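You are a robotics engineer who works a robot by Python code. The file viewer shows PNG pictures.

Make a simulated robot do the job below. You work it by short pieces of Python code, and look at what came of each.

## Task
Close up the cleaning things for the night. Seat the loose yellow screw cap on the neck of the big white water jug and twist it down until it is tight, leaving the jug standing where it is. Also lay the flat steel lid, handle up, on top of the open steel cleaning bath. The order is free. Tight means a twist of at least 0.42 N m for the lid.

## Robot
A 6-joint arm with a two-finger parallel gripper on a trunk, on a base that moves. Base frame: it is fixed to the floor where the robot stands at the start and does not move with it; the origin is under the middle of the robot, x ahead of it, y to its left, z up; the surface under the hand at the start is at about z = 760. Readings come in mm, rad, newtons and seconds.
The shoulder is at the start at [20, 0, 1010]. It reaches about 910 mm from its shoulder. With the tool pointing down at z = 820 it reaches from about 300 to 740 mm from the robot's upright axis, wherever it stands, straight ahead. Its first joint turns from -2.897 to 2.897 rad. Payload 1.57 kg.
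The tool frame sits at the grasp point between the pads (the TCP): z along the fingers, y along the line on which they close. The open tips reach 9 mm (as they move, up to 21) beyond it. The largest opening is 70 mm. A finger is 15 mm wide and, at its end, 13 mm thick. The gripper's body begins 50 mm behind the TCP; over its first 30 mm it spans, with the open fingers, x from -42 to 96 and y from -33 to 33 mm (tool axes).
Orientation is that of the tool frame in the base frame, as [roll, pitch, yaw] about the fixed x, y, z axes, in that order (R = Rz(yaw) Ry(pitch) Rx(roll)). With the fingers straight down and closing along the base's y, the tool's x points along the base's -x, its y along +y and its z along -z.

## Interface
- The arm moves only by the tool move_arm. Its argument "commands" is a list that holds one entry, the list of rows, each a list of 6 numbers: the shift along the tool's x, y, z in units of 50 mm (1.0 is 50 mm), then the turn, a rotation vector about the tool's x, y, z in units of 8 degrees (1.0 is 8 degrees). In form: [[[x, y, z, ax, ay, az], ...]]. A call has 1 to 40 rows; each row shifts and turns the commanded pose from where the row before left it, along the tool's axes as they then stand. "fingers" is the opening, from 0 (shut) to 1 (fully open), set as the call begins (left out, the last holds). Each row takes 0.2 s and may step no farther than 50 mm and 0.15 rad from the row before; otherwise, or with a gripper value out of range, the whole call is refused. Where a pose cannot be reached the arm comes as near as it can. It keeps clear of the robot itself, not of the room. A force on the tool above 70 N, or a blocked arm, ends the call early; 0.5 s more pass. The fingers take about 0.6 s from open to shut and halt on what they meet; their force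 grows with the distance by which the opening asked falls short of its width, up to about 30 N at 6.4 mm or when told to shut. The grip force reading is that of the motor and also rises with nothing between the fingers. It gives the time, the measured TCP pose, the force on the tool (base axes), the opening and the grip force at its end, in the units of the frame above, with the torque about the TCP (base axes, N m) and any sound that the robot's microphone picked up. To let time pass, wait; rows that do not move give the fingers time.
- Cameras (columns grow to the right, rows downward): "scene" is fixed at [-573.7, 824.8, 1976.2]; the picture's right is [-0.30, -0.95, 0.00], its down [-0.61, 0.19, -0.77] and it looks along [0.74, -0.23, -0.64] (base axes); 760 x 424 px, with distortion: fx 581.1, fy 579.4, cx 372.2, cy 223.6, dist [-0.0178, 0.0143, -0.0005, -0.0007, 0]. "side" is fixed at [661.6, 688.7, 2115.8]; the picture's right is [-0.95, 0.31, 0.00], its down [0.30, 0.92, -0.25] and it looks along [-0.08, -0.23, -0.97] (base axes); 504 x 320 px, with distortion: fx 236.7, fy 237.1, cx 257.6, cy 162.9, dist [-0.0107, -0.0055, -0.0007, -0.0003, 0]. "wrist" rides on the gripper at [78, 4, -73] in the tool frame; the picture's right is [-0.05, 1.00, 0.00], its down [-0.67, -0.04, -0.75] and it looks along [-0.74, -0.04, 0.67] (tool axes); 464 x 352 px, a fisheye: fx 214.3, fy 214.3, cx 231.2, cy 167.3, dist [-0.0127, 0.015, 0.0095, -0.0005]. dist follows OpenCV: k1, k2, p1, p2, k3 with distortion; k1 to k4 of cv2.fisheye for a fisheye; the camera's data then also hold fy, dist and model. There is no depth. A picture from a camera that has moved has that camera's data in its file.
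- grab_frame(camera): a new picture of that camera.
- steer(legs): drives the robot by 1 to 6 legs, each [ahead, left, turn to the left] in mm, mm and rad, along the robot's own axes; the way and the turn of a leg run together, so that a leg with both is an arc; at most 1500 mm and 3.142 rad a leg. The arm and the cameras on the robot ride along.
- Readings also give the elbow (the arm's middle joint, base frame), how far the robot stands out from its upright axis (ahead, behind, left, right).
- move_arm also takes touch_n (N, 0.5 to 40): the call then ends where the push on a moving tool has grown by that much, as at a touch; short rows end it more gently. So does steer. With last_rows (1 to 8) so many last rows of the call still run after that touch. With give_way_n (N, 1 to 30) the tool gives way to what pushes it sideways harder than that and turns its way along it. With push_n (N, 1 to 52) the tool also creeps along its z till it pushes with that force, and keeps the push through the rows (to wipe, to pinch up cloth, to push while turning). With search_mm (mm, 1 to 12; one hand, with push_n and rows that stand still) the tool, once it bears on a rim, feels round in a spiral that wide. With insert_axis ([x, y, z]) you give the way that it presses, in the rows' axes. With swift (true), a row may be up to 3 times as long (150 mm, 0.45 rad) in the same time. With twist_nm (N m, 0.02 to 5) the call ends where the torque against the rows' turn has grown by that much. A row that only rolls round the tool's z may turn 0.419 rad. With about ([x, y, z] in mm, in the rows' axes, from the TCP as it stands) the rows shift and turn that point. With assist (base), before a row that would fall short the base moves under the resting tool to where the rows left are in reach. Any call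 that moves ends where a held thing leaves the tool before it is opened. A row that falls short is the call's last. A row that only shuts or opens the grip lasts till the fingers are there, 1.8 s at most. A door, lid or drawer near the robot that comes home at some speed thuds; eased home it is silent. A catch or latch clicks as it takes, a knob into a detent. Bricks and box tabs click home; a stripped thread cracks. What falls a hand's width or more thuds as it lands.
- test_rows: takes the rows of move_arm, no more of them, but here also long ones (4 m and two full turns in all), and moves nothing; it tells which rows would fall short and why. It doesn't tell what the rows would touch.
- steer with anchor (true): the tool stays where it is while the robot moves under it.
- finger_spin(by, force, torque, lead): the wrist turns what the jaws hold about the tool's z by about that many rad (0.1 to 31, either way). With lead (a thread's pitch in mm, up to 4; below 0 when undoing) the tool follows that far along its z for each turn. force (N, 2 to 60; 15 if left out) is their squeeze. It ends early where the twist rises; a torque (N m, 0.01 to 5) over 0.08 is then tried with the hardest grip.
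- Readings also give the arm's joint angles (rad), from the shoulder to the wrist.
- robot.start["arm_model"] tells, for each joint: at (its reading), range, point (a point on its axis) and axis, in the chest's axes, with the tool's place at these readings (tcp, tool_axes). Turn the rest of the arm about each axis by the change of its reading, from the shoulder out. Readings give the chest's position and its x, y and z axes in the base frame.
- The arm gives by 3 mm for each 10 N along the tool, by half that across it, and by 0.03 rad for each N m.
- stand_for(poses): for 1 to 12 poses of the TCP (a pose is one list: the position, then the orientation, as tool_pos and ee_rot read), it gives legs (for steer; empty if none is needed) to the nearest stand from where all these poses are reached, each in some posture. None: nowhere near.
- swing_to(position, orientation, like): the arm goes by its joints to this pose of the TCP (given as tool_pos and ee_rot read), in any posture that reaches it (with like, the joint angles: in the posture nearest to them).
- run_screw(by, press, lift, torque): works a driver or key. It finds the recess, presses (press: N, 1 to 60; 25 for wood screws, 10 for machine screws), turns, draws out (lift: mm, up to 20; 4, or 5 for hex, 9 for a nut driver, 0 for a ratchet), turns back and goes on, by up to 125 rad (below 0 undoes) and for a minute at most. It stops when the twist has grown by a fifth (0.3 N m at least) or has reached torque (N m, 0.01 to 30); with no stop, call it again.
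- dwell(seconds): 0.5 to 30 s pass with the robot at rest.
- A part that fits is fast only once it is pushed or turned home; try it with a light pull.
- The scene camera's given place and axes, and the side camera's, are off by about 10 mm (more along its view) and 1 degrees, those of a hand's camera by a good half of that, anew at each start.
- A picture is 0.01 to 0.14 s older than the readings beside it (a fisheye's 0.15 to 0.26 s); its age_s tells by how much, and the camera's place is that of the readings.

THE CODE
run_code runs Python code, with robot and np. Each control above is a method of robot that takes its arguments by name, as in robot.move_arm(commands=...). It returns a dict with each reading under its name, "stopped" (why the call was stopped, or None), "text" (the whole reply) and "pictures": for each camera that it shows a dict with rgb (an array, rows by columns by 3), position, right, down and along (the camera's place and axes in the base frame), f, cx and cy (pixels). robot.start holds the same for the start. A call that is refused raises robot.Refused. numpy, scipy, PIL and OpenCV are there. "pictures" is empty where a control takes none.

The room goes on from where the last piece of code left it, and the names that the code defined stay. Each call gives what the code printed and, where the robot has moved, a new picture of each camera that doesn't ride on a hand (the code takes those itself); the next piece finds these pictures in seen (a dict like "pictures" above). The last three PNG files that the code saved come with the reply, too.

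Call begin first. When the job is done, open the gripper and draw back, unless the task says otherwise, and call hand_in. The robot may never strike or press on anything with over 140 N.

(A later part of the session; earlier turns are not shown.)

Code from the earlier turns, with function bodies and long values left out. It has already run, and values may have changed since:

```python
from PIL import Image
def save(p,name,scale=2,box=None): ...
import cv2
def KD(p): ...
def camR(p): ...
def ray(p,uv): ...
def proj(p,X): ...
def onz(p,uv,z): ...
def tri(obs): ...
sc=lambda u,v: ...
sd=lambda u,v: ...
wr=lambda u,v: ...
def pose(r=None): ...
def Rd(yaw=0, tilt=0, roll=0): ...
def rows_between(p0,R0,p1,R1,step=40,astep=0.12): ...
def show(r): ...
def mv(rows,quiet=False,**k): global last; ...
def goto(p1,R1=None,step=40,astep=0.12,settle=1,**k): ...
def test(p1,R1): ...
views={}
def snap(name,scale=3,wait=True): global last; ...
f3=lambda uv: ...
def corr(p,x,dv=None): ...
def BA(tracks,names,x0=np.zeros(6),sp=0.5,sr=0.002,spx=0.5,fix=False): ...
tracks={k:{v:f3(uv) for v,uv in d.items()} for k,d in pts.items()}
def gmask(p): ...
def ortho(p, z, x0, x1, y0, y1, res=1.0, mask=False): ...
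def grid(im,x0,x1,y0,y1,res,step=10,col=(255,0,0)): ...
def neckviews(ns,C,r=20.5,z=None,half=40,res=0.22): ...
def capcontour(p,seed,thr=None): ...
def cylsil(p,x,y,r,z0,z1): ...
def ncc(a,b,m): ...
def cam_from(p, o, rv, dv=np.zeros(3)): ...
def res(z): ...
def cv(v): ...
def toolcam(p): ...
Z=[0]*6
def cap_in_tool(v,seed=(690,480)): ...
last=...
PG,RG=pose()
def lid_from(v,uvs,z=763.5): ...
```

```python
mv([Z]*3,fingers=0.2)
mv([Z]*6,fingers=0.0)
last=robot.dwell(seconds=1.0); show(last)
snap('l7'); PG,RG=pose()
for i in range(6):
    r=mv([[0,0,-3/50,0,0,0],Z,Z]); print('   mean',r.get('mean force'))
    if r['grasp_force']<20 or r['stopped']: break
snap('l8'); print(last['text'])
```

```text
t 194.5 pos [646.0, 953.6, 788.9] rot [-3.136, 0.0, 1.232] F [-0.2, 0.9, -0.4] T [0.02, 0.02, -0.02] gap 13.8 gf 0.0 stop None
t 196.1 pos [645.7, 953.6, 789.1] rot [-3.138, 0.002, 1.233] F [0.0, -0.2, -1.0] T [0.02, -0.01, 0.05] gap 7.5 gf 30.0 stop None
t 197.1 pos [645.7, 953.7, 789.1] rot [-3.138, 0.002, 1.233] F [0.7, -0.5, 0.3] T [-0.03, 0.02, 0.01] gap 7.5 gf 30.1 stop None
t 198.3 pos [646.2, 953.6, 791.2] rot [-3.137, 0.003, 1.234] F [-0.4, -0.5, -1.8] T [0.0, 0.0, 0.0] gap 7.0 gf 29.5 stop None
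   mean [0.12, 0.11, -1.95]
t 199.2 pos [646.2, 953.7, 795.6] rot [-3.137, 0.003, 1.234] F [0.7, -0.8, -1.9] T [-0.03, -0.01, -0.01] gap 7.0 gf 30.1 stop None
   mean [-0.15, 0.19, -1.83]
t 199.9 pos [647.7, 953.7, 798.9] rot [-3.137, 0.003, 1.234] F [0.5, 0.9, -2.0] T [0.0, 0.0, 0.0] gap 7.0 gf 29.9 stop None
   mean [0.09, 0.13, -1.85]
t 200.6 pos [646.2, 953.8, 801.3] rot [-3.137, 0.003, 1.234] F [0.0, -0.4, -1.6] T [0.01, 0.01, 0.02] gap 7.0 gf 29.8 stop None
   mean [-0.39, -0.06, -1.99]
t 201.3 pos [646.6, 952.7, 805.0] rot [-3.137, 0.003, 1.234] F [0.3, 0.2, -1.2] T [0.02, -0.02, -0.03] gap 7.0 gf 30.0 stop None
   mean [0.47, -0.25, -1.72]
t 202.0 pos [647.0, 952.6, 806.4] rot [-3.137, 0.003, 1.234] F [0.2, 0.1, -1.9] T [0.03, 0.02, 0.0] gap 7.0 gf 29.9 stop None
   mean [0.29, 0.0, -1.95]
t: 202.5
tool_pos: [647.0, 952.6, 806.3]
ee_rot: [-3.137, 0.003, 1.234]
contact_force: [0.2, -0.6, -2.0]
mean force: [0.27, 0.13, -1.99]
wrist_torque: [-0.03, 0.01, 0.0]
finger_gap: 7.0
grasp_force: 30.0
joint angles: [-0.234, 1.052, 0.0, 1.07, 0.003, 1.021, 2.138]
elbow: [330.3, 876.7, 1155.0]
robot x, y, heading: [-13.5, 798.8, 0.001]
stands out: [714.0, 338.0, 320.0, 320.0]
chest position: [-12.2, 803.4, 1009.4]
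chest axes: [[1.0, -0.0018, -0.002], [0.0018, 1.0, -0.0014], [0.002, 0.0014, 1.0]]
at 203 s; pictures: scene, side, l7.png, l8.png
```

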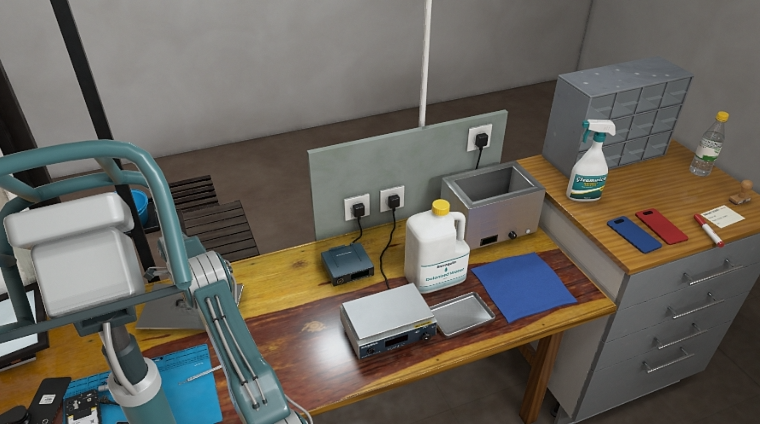

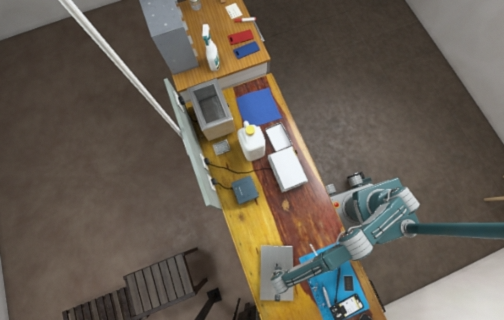

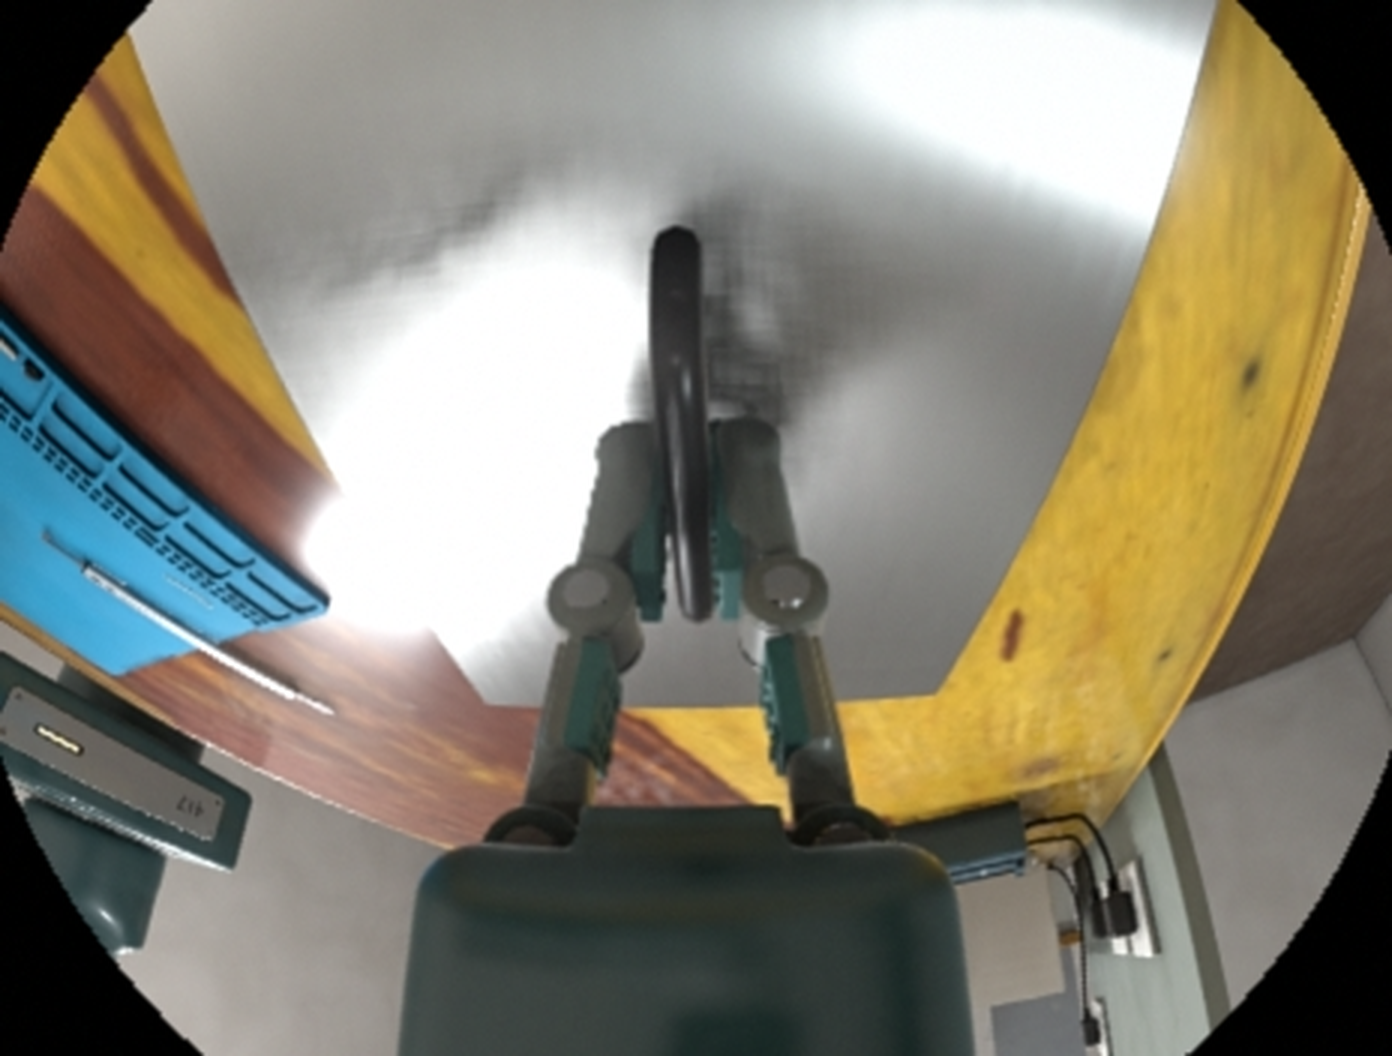

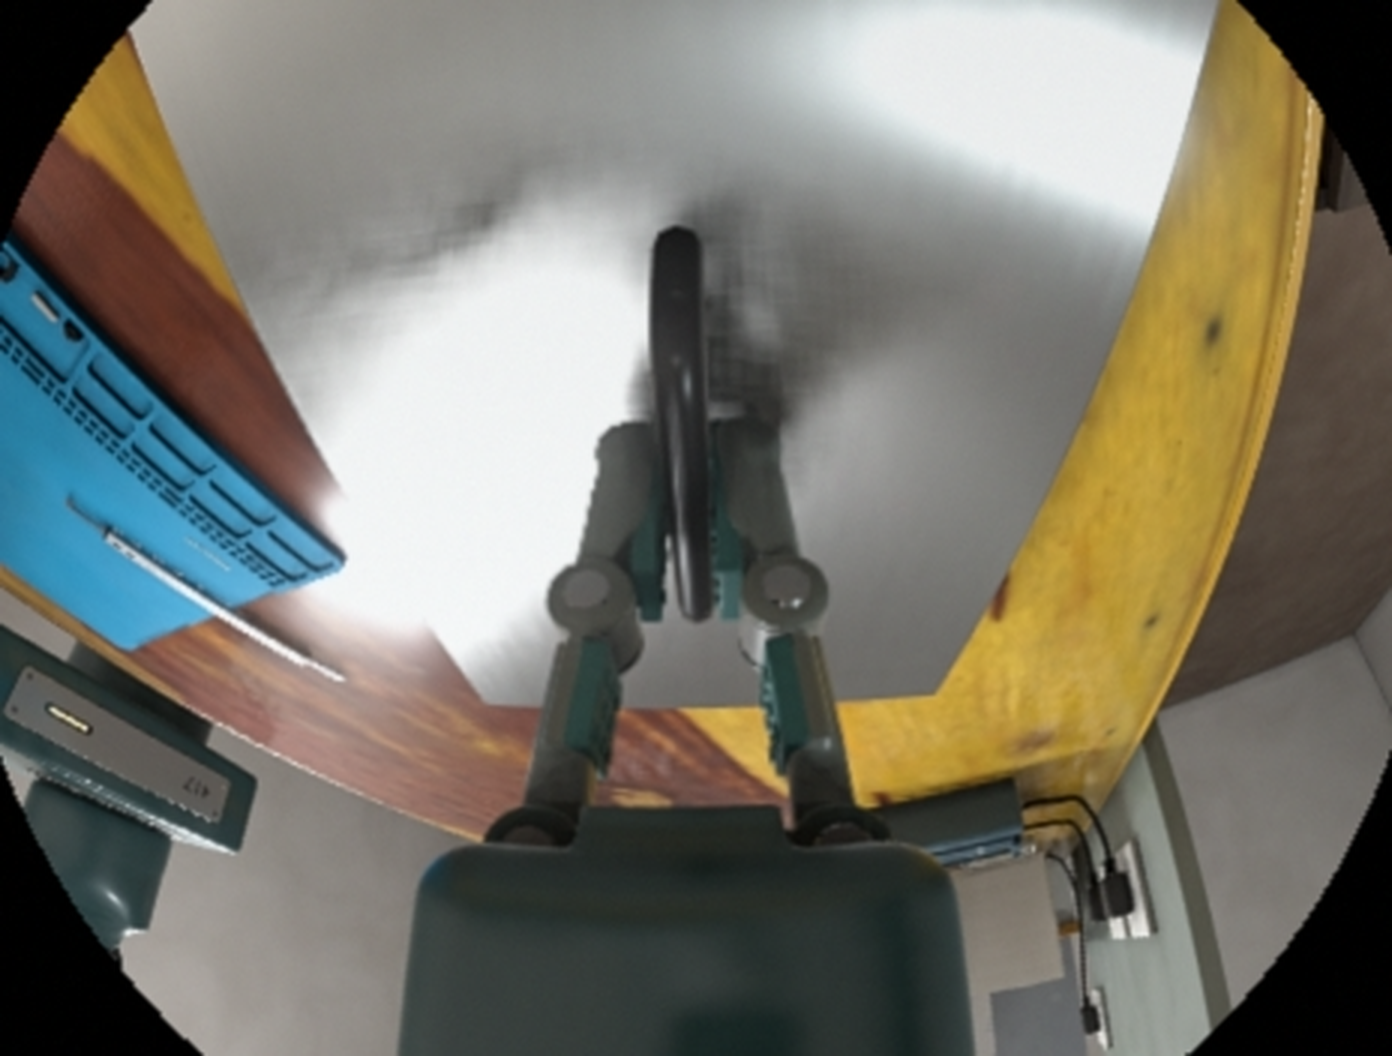

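```python
last=robot.dwell(seconds=3); show(last)
p0,_=pose()
goto(p0+[0,0,20],step=10); goto(p0+[0,0,0],step=10); goto(p0+[0,0,30],step=10); snap('l9'); show(last)
q=toolcam(views['l8'])
for zt in (24,25,26):
    print(zt,onz(q,f3([(482,704),(934,693)]),zt).tolist(), onz(q,f3([(131,36),(240,303),(334,478)]),zt)[:,:2].round(1).tolist(), onz(q,f3([(1215,10),(1152,225),(1040,505)]),zt)[:,:2].round(1).tolist(), onz(q,f3([(676,228)]),zt).round(1))
# bath, refit with the final mount
BP={k:tri([(cv(v),uv) for v,uv in tracks[k].items()])[0] for k in ['b1','b2','b3','i1','i2','i3','i4']}
for k in BP: print(k,BP[k])
BC=np.mean([BP[k] for k in ['i1','i2','i3','i4']],0); print(BC,(BP['b2']+BP['b3'])/2)
for a_,b_ in [('i2','i1'),('i4','i3'),('b2','b1'),('b1','b3'),('i1','i3'),('i2','i4')]:
    d=BP[b_]-BP[a_]; print(a_,b_,np.linalg.norm(d),np.degrees(np.arctan2(d[1],d[0])))
```

```text
t 205.5 pos [647.0, 952.6, 806.3] rot [-3.137, 0.003, 1.234] F [0.4, -1.3, -1.7] T [-0.03, 0.01, -0.04] gap 7.0 gf 28.9 stop None
t 206.4 pos [646.1, 954.2, 828.3] rot [-3.137, 0.003, 1.234] F [-0.4, -0.5, -2.5] T [0.02, -0.02, 0.0] gap 7.0 gf 30.2 stop None
t 207.4 pos [647.3, 951.2, 806.0] rot [-3.136, 0.003, 1.233] F [0.1, -0.4, -3.0] T [0.0, 0.01, -0.02] gap 7.0 gf 30.4 stop None
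t 208.5 pos [647.0, 952.5, 836.2] rot [-3.135, 0.002, 1.232] F [0.1, -0.5, -2.0] T [0.02, 0.0, 0.02] gap 7.0 gf 30.1 stop None
t 209.0 pos [647.0, 952.6, 836.1] rot [-3.135, 0.002, 1.232] F [-0.3, 0.4, -1.1] T [0.0, -0.03, -0.01] gap 7.0 gf 30.3 stop None
24 [[-128.86280824514046, -85.23322015740233, 24.0], [-127.38391915212573, 81.73394189769282, 24.0]] [[94.3, -83.6], [41.0, -83.7], [-7.3, -83.4]] [[87.4, 82.6], [48.9, 82.1], [-24.1, 82.4]] [[43.3 -0.2 24. ]]
25 [[-131.16475594440584, -86.20860748984924, 25.0], [-129.66984184358927, 82.56778426829206, 25.0]] [[94.4, -84.5], [40.5, -84.7], [-8.2, -84.3]] [[87.5, 83.5], [48.5, 82.9], [-25.3, 83.2]] [[42.8 -0.3 25. ]]
26 [[-133.46670364367128, -87.18399482229617, 26.0], [-131.95576453505277, 83.40162663889132, 26.0]] [[94.5, -85.5], [40.1, -85.6], [-9.2, -85.3]] [[87.5, 84.3], [48.1, 83.7], [-26.4, 84.1]] [[42.4 -0.3 26. ]]
b1 [623.95 130.77 939.56]
b2 [ 641.16 -132.75  940.22]
b3 [797.73 141.57 938.17]
i1 [653.39 105.62 939.18]
i2 [ 665.62 -106.69  938.68]
i3 [772.1  112.62 938.46]
i4 [785.04 -97.6  940.12]
[719.04   3.49 939.11] [719.44   4.41 939.2 ]
i2 i1 212.6609099074434 93.29500904145925
i4 i3 210.62937428348 93.52340970526848
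b2 b1 264.08207983282756 93.73742590839383
b1 b3 174.11473500189595 3.5553470310846884
i1 i3 118.9109640297108 3.3775978813021594
i2 i4 119.7772908534997 4.352577686656709
at 209 s; pictures: scene, side, l9.png
```

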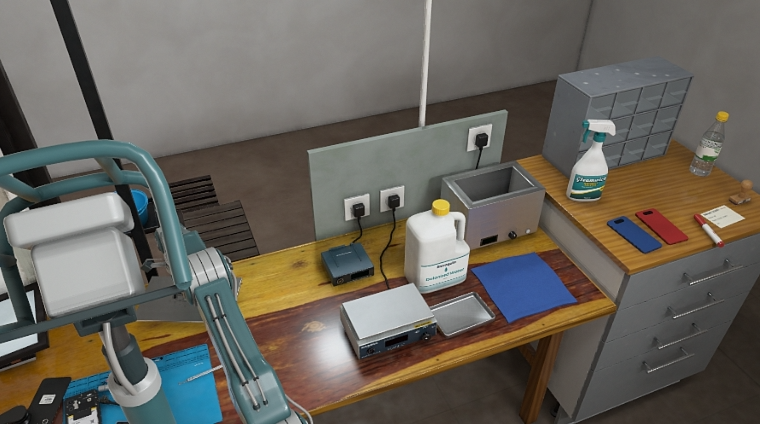

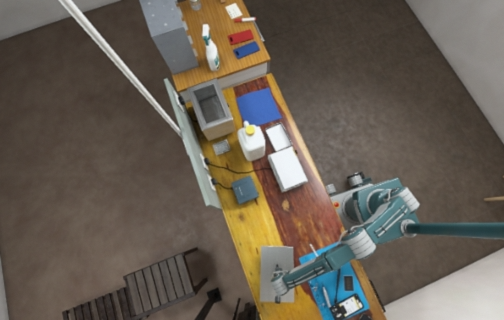

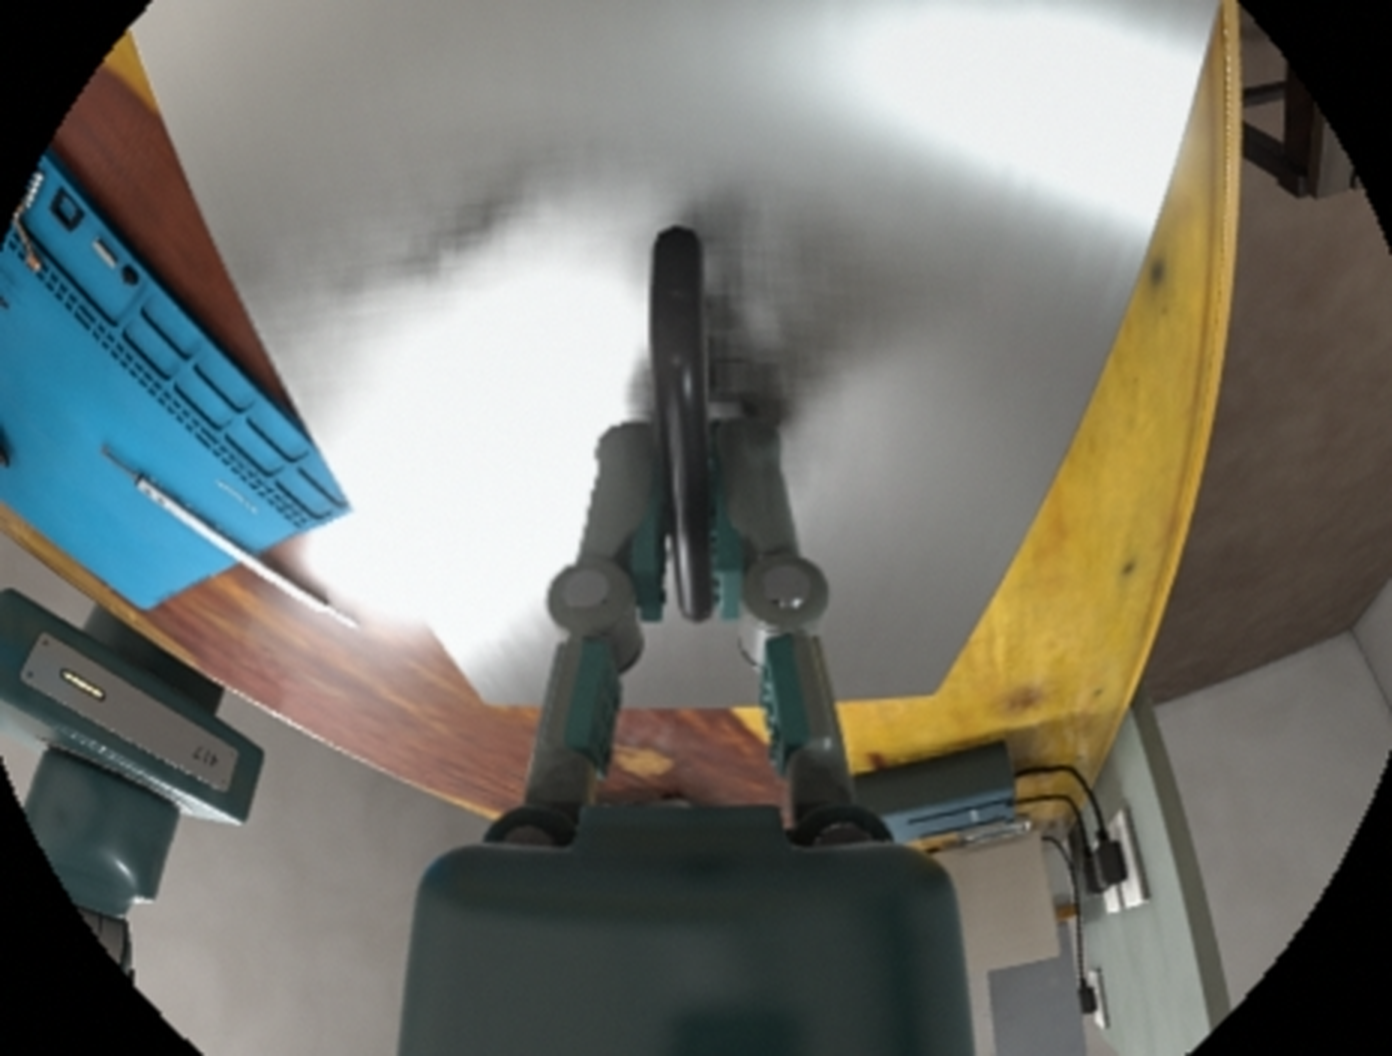

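```python
def held(r): return r['grasp_force']>20 and 5<r['finger_gap']<9 and not r['stopped']
r=goto((630,930,930),Rd(-100),step=25)
if held(r): r=goto((520,840,1110),Rd(-86.4),step=25)
if held(r):
    last=robot.steer(legs=[[12,-750,0]]); print(last['text'])
snap('m0')
print(test((719.2,3.9,1000),Rd(-86.4)))
```

```text
t 210.3 pos [628.5, 930.3, 929.1] rot [3.137, -0.002, 1.401] F [-0.4, -0.1, -3.0] T [-0.05, 0.03, 0.02] gap 7.0 gf 30.1 stop None
t 213.0 pos [521.2, 841.3, 1111.6] rot [3.138, -0.002, 1.632] F [-0.9, 0.3, -1.8] T [0.01, -0.03, 0.05] gap 7.0 gf 29.4 stop None
t: 217.6
tool_pos: [533.1, 89.1, 1110.0]
ee_rot: [3.137, -0.002, 1.636]
contact_force: [-0.3, 0.0, -2.4]
wrist_torque: [-0.02, 0.02, 0.0]
finger_gap: 7.0
grasp_force: 30.6
joint angles: [-0.077, 0.34, 0.0, 1.436, 0.002, 1.361, 1.585]
elbow: [175.2, 57.7, 1341.0]
robot x, y, heading: [-1.6, 47.8, -0.001]
stands out: [577.0, 339.0, 324.0, 323.0]
chest position: [-1.1, 47.5, 1008.3]
chest axes: [[1.0, 0.0013, -0.0014], [-0.0013, 1.0, -0.0001], [0.0014, 0.0001, 1.0]]
every row is in reach
at 218 s; pictures: scene, side, m0.png
```

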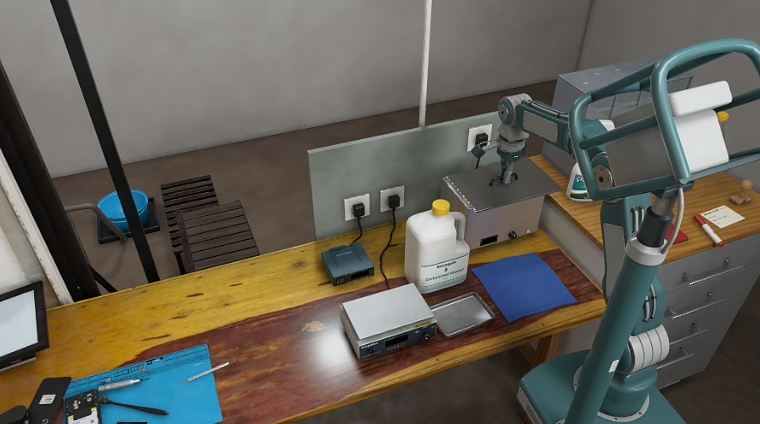

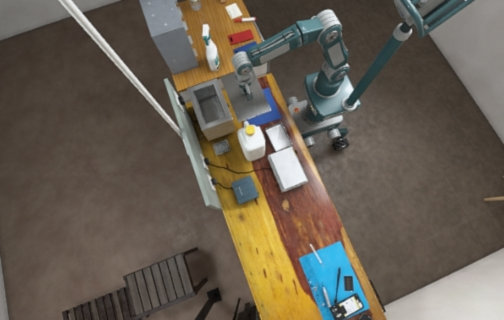

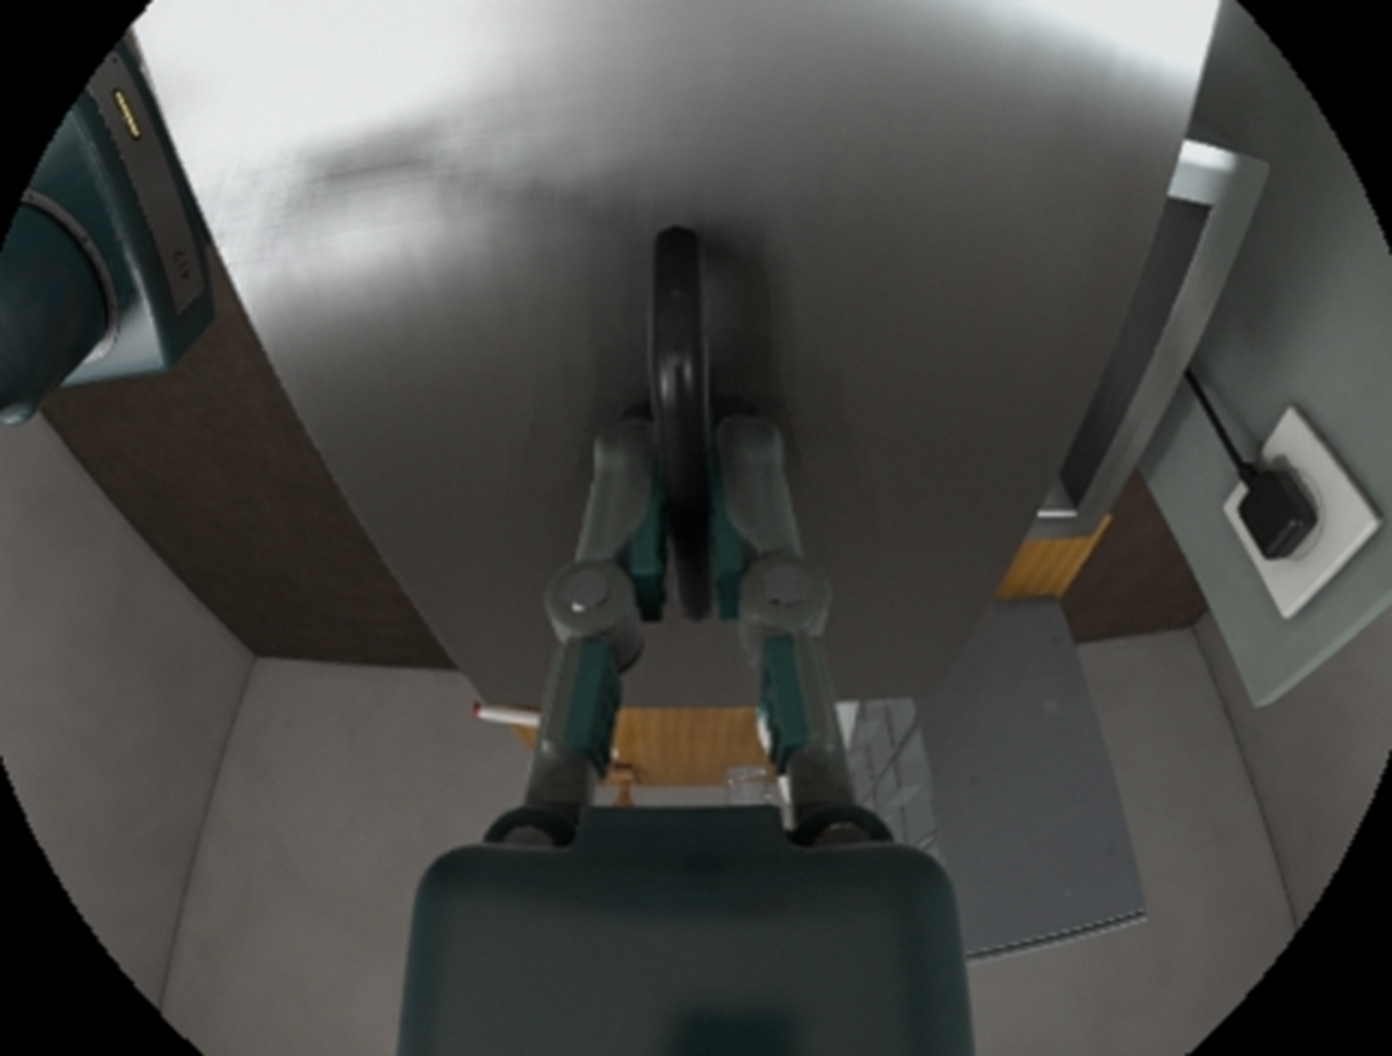

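```python
print('b3',proj(cv('m0'),BP['b3'])*3+1,'seen (1268,163); i3',proj(cv('m0'),BP['i3'])*3+1,'seen (1212,206); i4',proj(cv('m0'),BP['i4'])*3+1,'seen (1077,513)')
print('plug',tri([(cv(v),f3(uv)) for v,uv in {'v8':(105,390),'v9':(677,745),'v10':(1064,603),'m0':(1262,517)}.items()]))
RB=Rd(-86.4)
TP=np.array([719.2,3.9,0])-RB@np.array([1.0,-0.8,0]); print(TP)
r=goto((600,TP[1],1090),RB,step=25)
if held(r): r=goto((660,TP[1],992),RB,step=20)
if held(r): r=goto((TP[0],TP[1],985),RB,step=5,touch_n=4)
snap('m1')
```

```text
b3 [1268.51  168.62] seen (1268,163); i3 [1211.53  210.61] seen (1212,206); i4 [1077.61  513.08] seen (1077,513)
plug (array([ 834.46,   -9.68, 1026.55]), [[4.9, -4.8], [-0.9, 0.1], [2.3, 0.2], [2.2, 3.5]])
[720.06   2.95   0.  ]
t 219.7 pos [600.3, 0.0, 1089.8] rot [3.137, -0.002, 1.636] F [0.4, -1.3, -2.6] T [0.02, 0.01, 0.0] gap 7.0 gf 30.2 stop None
t 221.4 pos [659.3, 3.5, 993.9] rot [-3.137, -0.001, 1.625] F [-0.5, 0.2, -1.9] T [0.0, -0.04, 0.0] gap 7.0 gf 30.1 stop None
t 225.4 pos [721.1, 4.1, 983.0] rot [-3.135, 0.0, 1.636] F [0.2, 0.1, -1.8] T [-0.01, 0.03, -0.01] gap 7.0 gf 30.2 stop None
at 226 s; pictures: scene, side, m1.png
```

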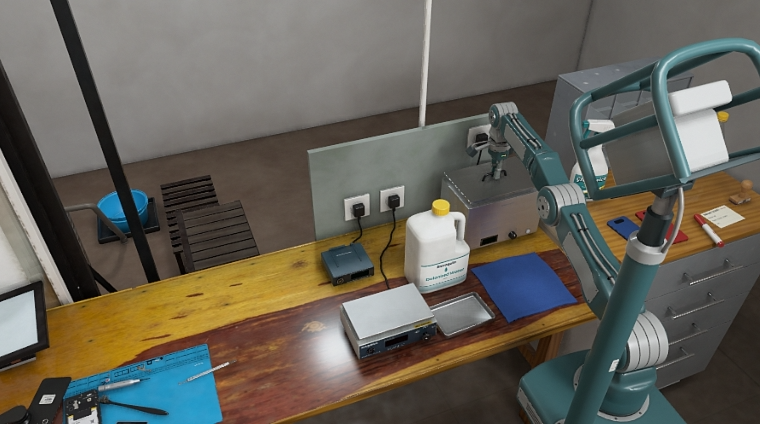

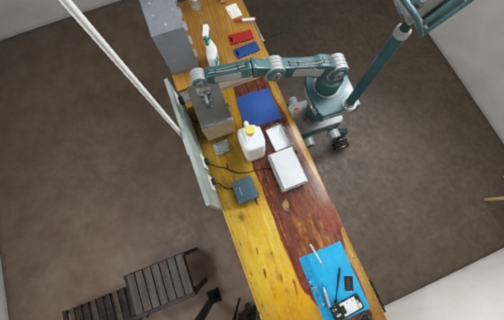

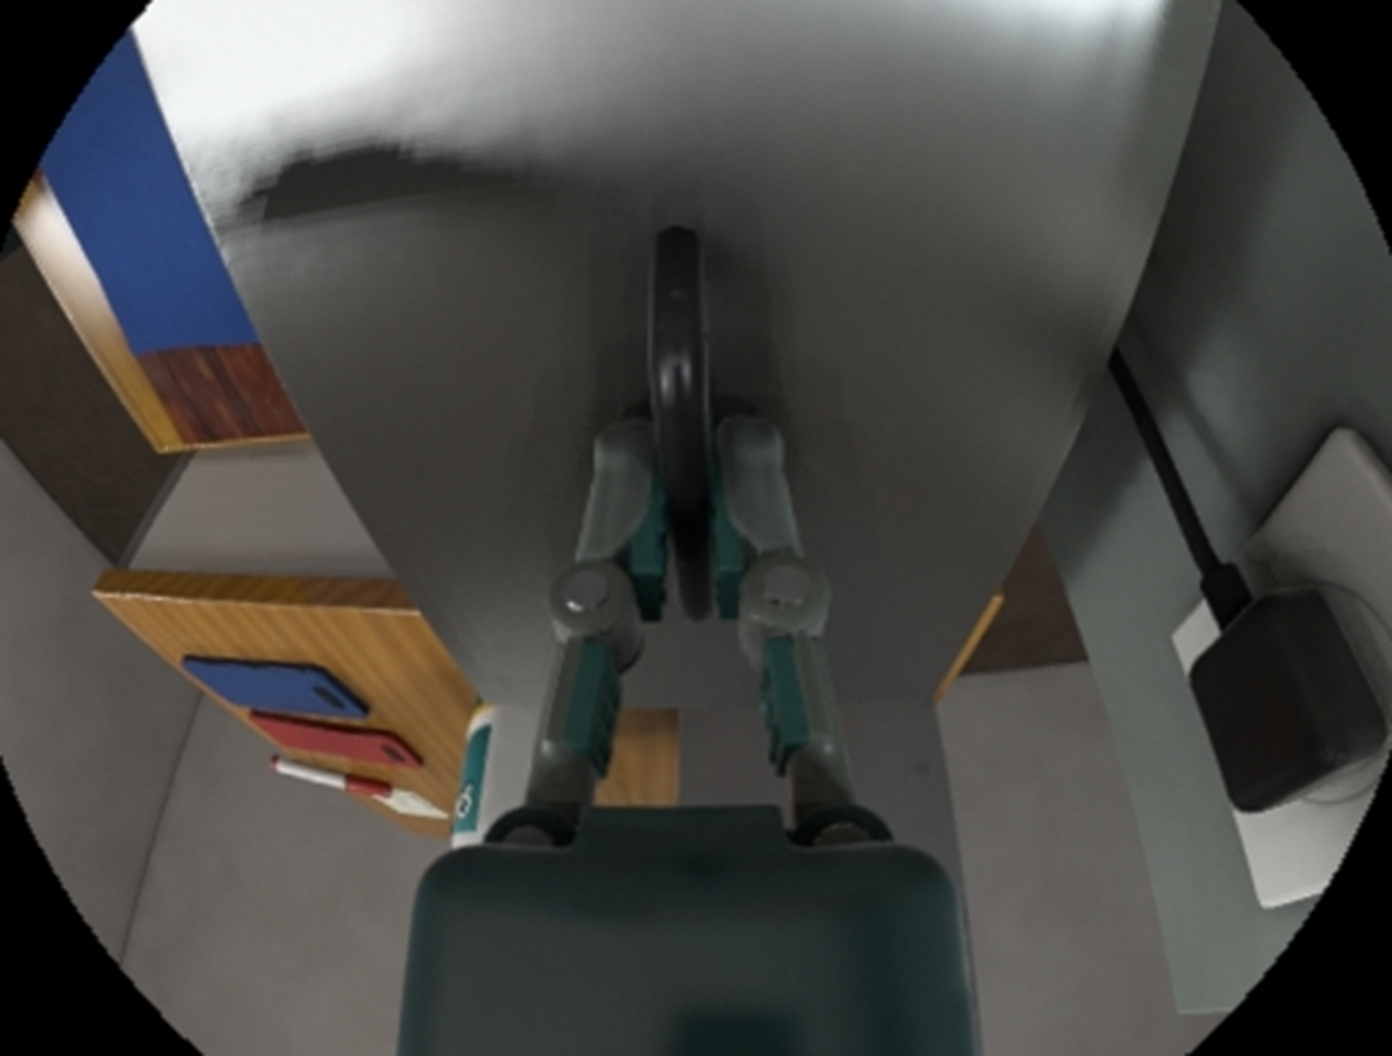

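```python
p0,R0=pose()
r=mv(rows_between(p0,R0,np.array([TP[0],3.6,958]),RB,step=0.8),touch_n=3.5)
last=robot.dwell(seconds=1); print(last['text'])
snap('m2')
```

```text
t 230.5 pos [719.3, 3.0, 970.3] rot [3.138, 0.003, 1.636] F [0.0, -0.3, -0.1] T [0.02, 0.0, -0.01] gap 7.0 gf 29.9 stop stopped in row 21: the force on the tool changed by as much as was asked; the commanded pose now lies on the row's line, as far along as the tool got
t: 231.5
tool_pos: [719.4, 2.9, 970.3]
ee_rot: [3.139, 0.003, 1.636]
contact_force: [0.0, -0.4, -1.4]
mean force: [-0.04, 0.25, -1.27]
wrist_torque: [0.02, -0.02, 0.03]
finger_gap: 7.0
grasp_force: 29.5
joint angles: [0.066, 1.122, 0.0, 0.469, -0.002, 1.546, 1.442]
elbow: [362.5, 27.3, 1136.1]
robot x, y, heading: [0.5, 50.3, 0.0]
stands out: [764.0, 339.0, 324.0, 324.0]
chest position: [0.7, 49.6, 1009.0]
chest axes: [[1.0, 0.0013, -0.0021], [-0.0013, 1.0, -0.0005], [0.0021, 0.0006, 1.0]]
at 232 s; pictures: scene, side, m2.png
```

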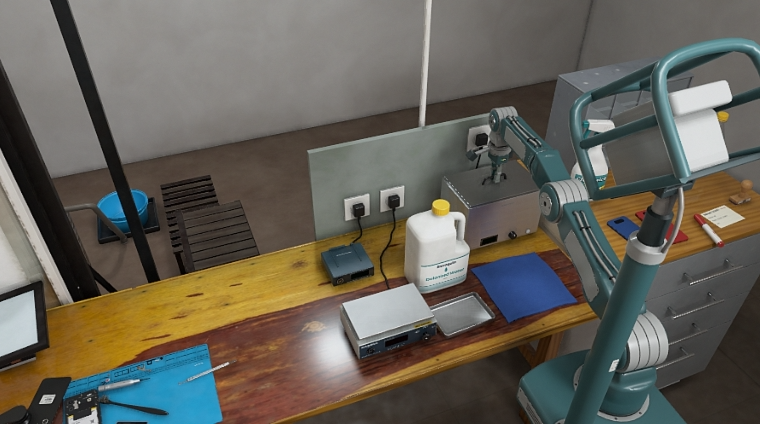

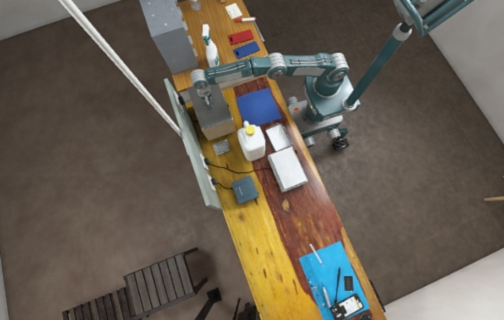

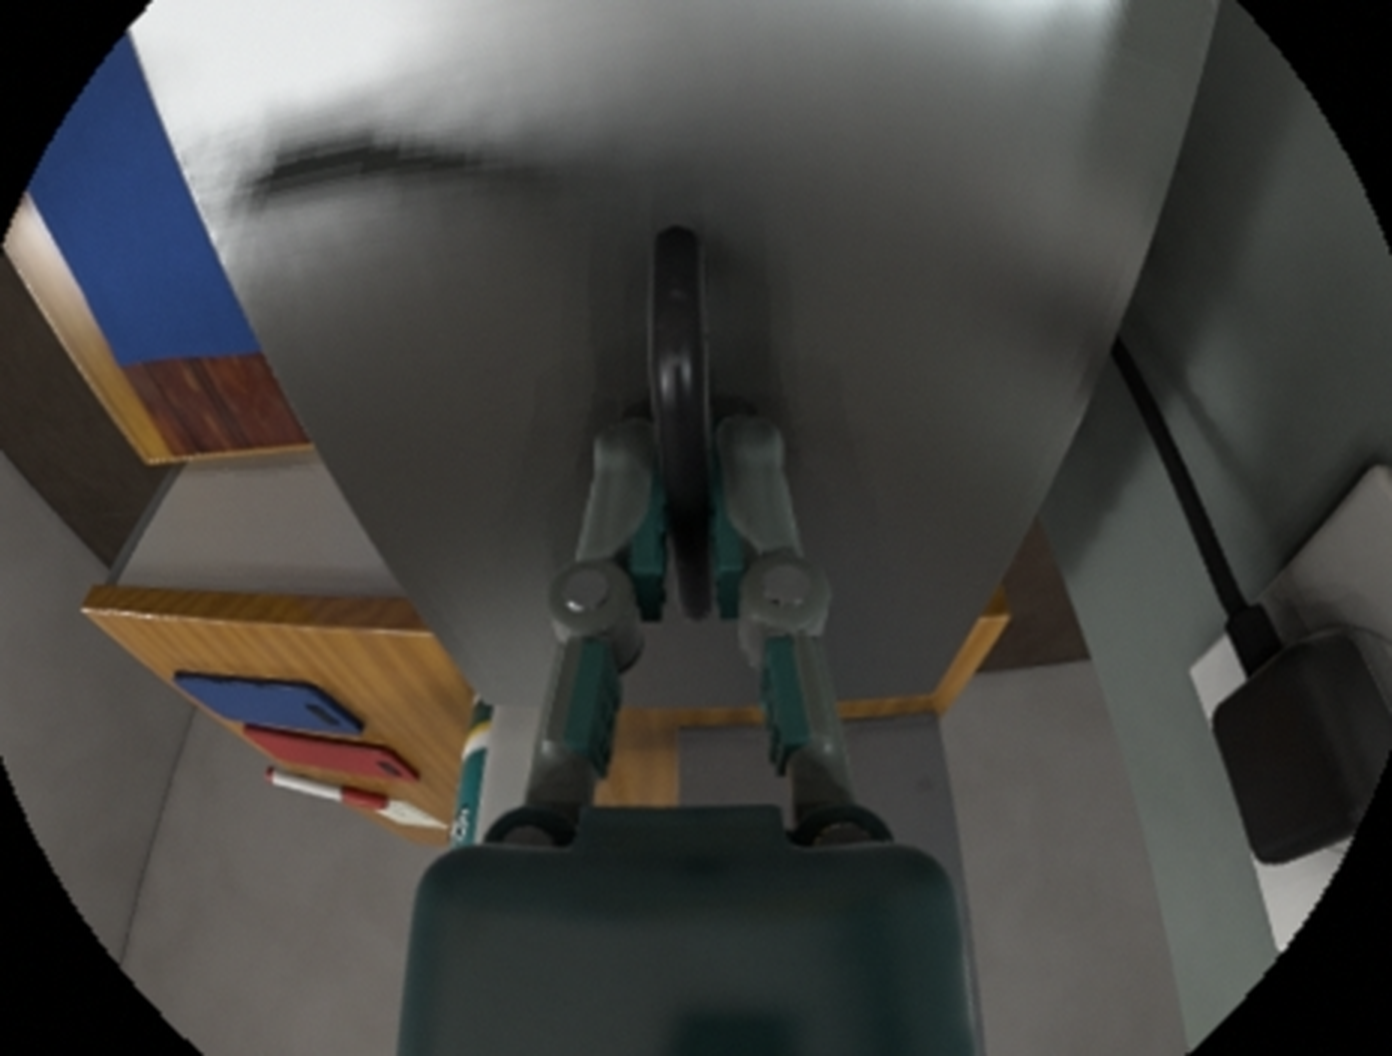

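```python
for i in range(4):
    r=mv([[0,0,0.5/50,0,0,0],Z,Z,Z]); print(r.get('mean force'))
    if r['mean force'][2]>0.3: break
mv([Z]*4,fingers=0.5)
p0,_=pose()
goto(p0+[-3,0,35],step=8)
goto((660,20,1070),Rd(-60),step=25,fingers=1.0)
goto((600,4,1090),Rd(3.6,5)); snap('m3')
goto((620,120,1110),Rd(-55,5)); snap('m4')
Bb=(590,850,-170,180)
ims=[]
for v in ['v9','m3','v10','m4']:
    im=ortho(cv(v),942 if v[0]=='m' else 939,*Bb,0.5)
    c=[BP['b1'],BP['b2'],BP['b2']+BP['b3']-BP['b1'],BP['b3']]
    for q_ in c: cv2.circle(im,(int((Bb[3]-q_[1])/.5),int((Bb[1]-q_[0])/.5)),3,(255,0,0),-1)
    ims.append(im)
Image.fromarray(np.vstack([np.hstack(ims[:2]),np.hstack(ims[2:])])).save('a.png')
```

```text
t 232.8 pos [719.4, 2.9, 970.3] rot [3.139, 0.003, 1.636] F [-0.1, 0.1, -2.0] T [-0.01, 0.0, -0.05] gap 7.0 gf 29.5 stop None
[0.07, 0.19, -1.37]
t 233.7 pos [718.7, 3.6, 970.4] rot [3.138, 0.003, 1.636] F [0.6, -0.5, 0.4] T [0.0, 0.0, -0.01] gap 7.0 gf 30.7 stop None
[0.8, -0.19, 0.86]
t 235.1 pos [719.7, 2.0, 969.6] rot [3.139, 0.003, 1.636] F [0.0, 0.9, 0.2] T [-0.01, 0.0, -0.01] gap 34.3 gf 0.0 stop None
t 236.7 pos [716.0, 1.7, 1004.2] rot [3.138, 0.003, 1.636] F [1.3, 0.8, 0.2] T [0.02, -0.01, -0.03] gap 34.3 gf 0.1 stop None
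t 238.5 pos [662.6, 21.1, 1068.0] rot [-3.136, -0.001, 2.1] F [0.0, -0.2, -0.4] T [0.02, 0.02, -0.03] gap 69.3 gf 0.0 stop None
t 241.1 pos [598.7, 5.4, 1090.7] rot [3.141, -0.082, -3.082] F [0.0, -0.1, -0.6] T [0.01, 0.01, -0.02] gap 69.3 gf 0.1 stop None
t 244.0 pos [619.7, 119.3, 1110.9] rot [-3.138, -0.088, 2.18] F [-0.1, 0.3, -0.4] T [0.0, -0.01, 0.01] gap 69.3 gf 0.1 stop None
at 245 s; pictures: scene, side, m3.png, m4.png, a.png
```

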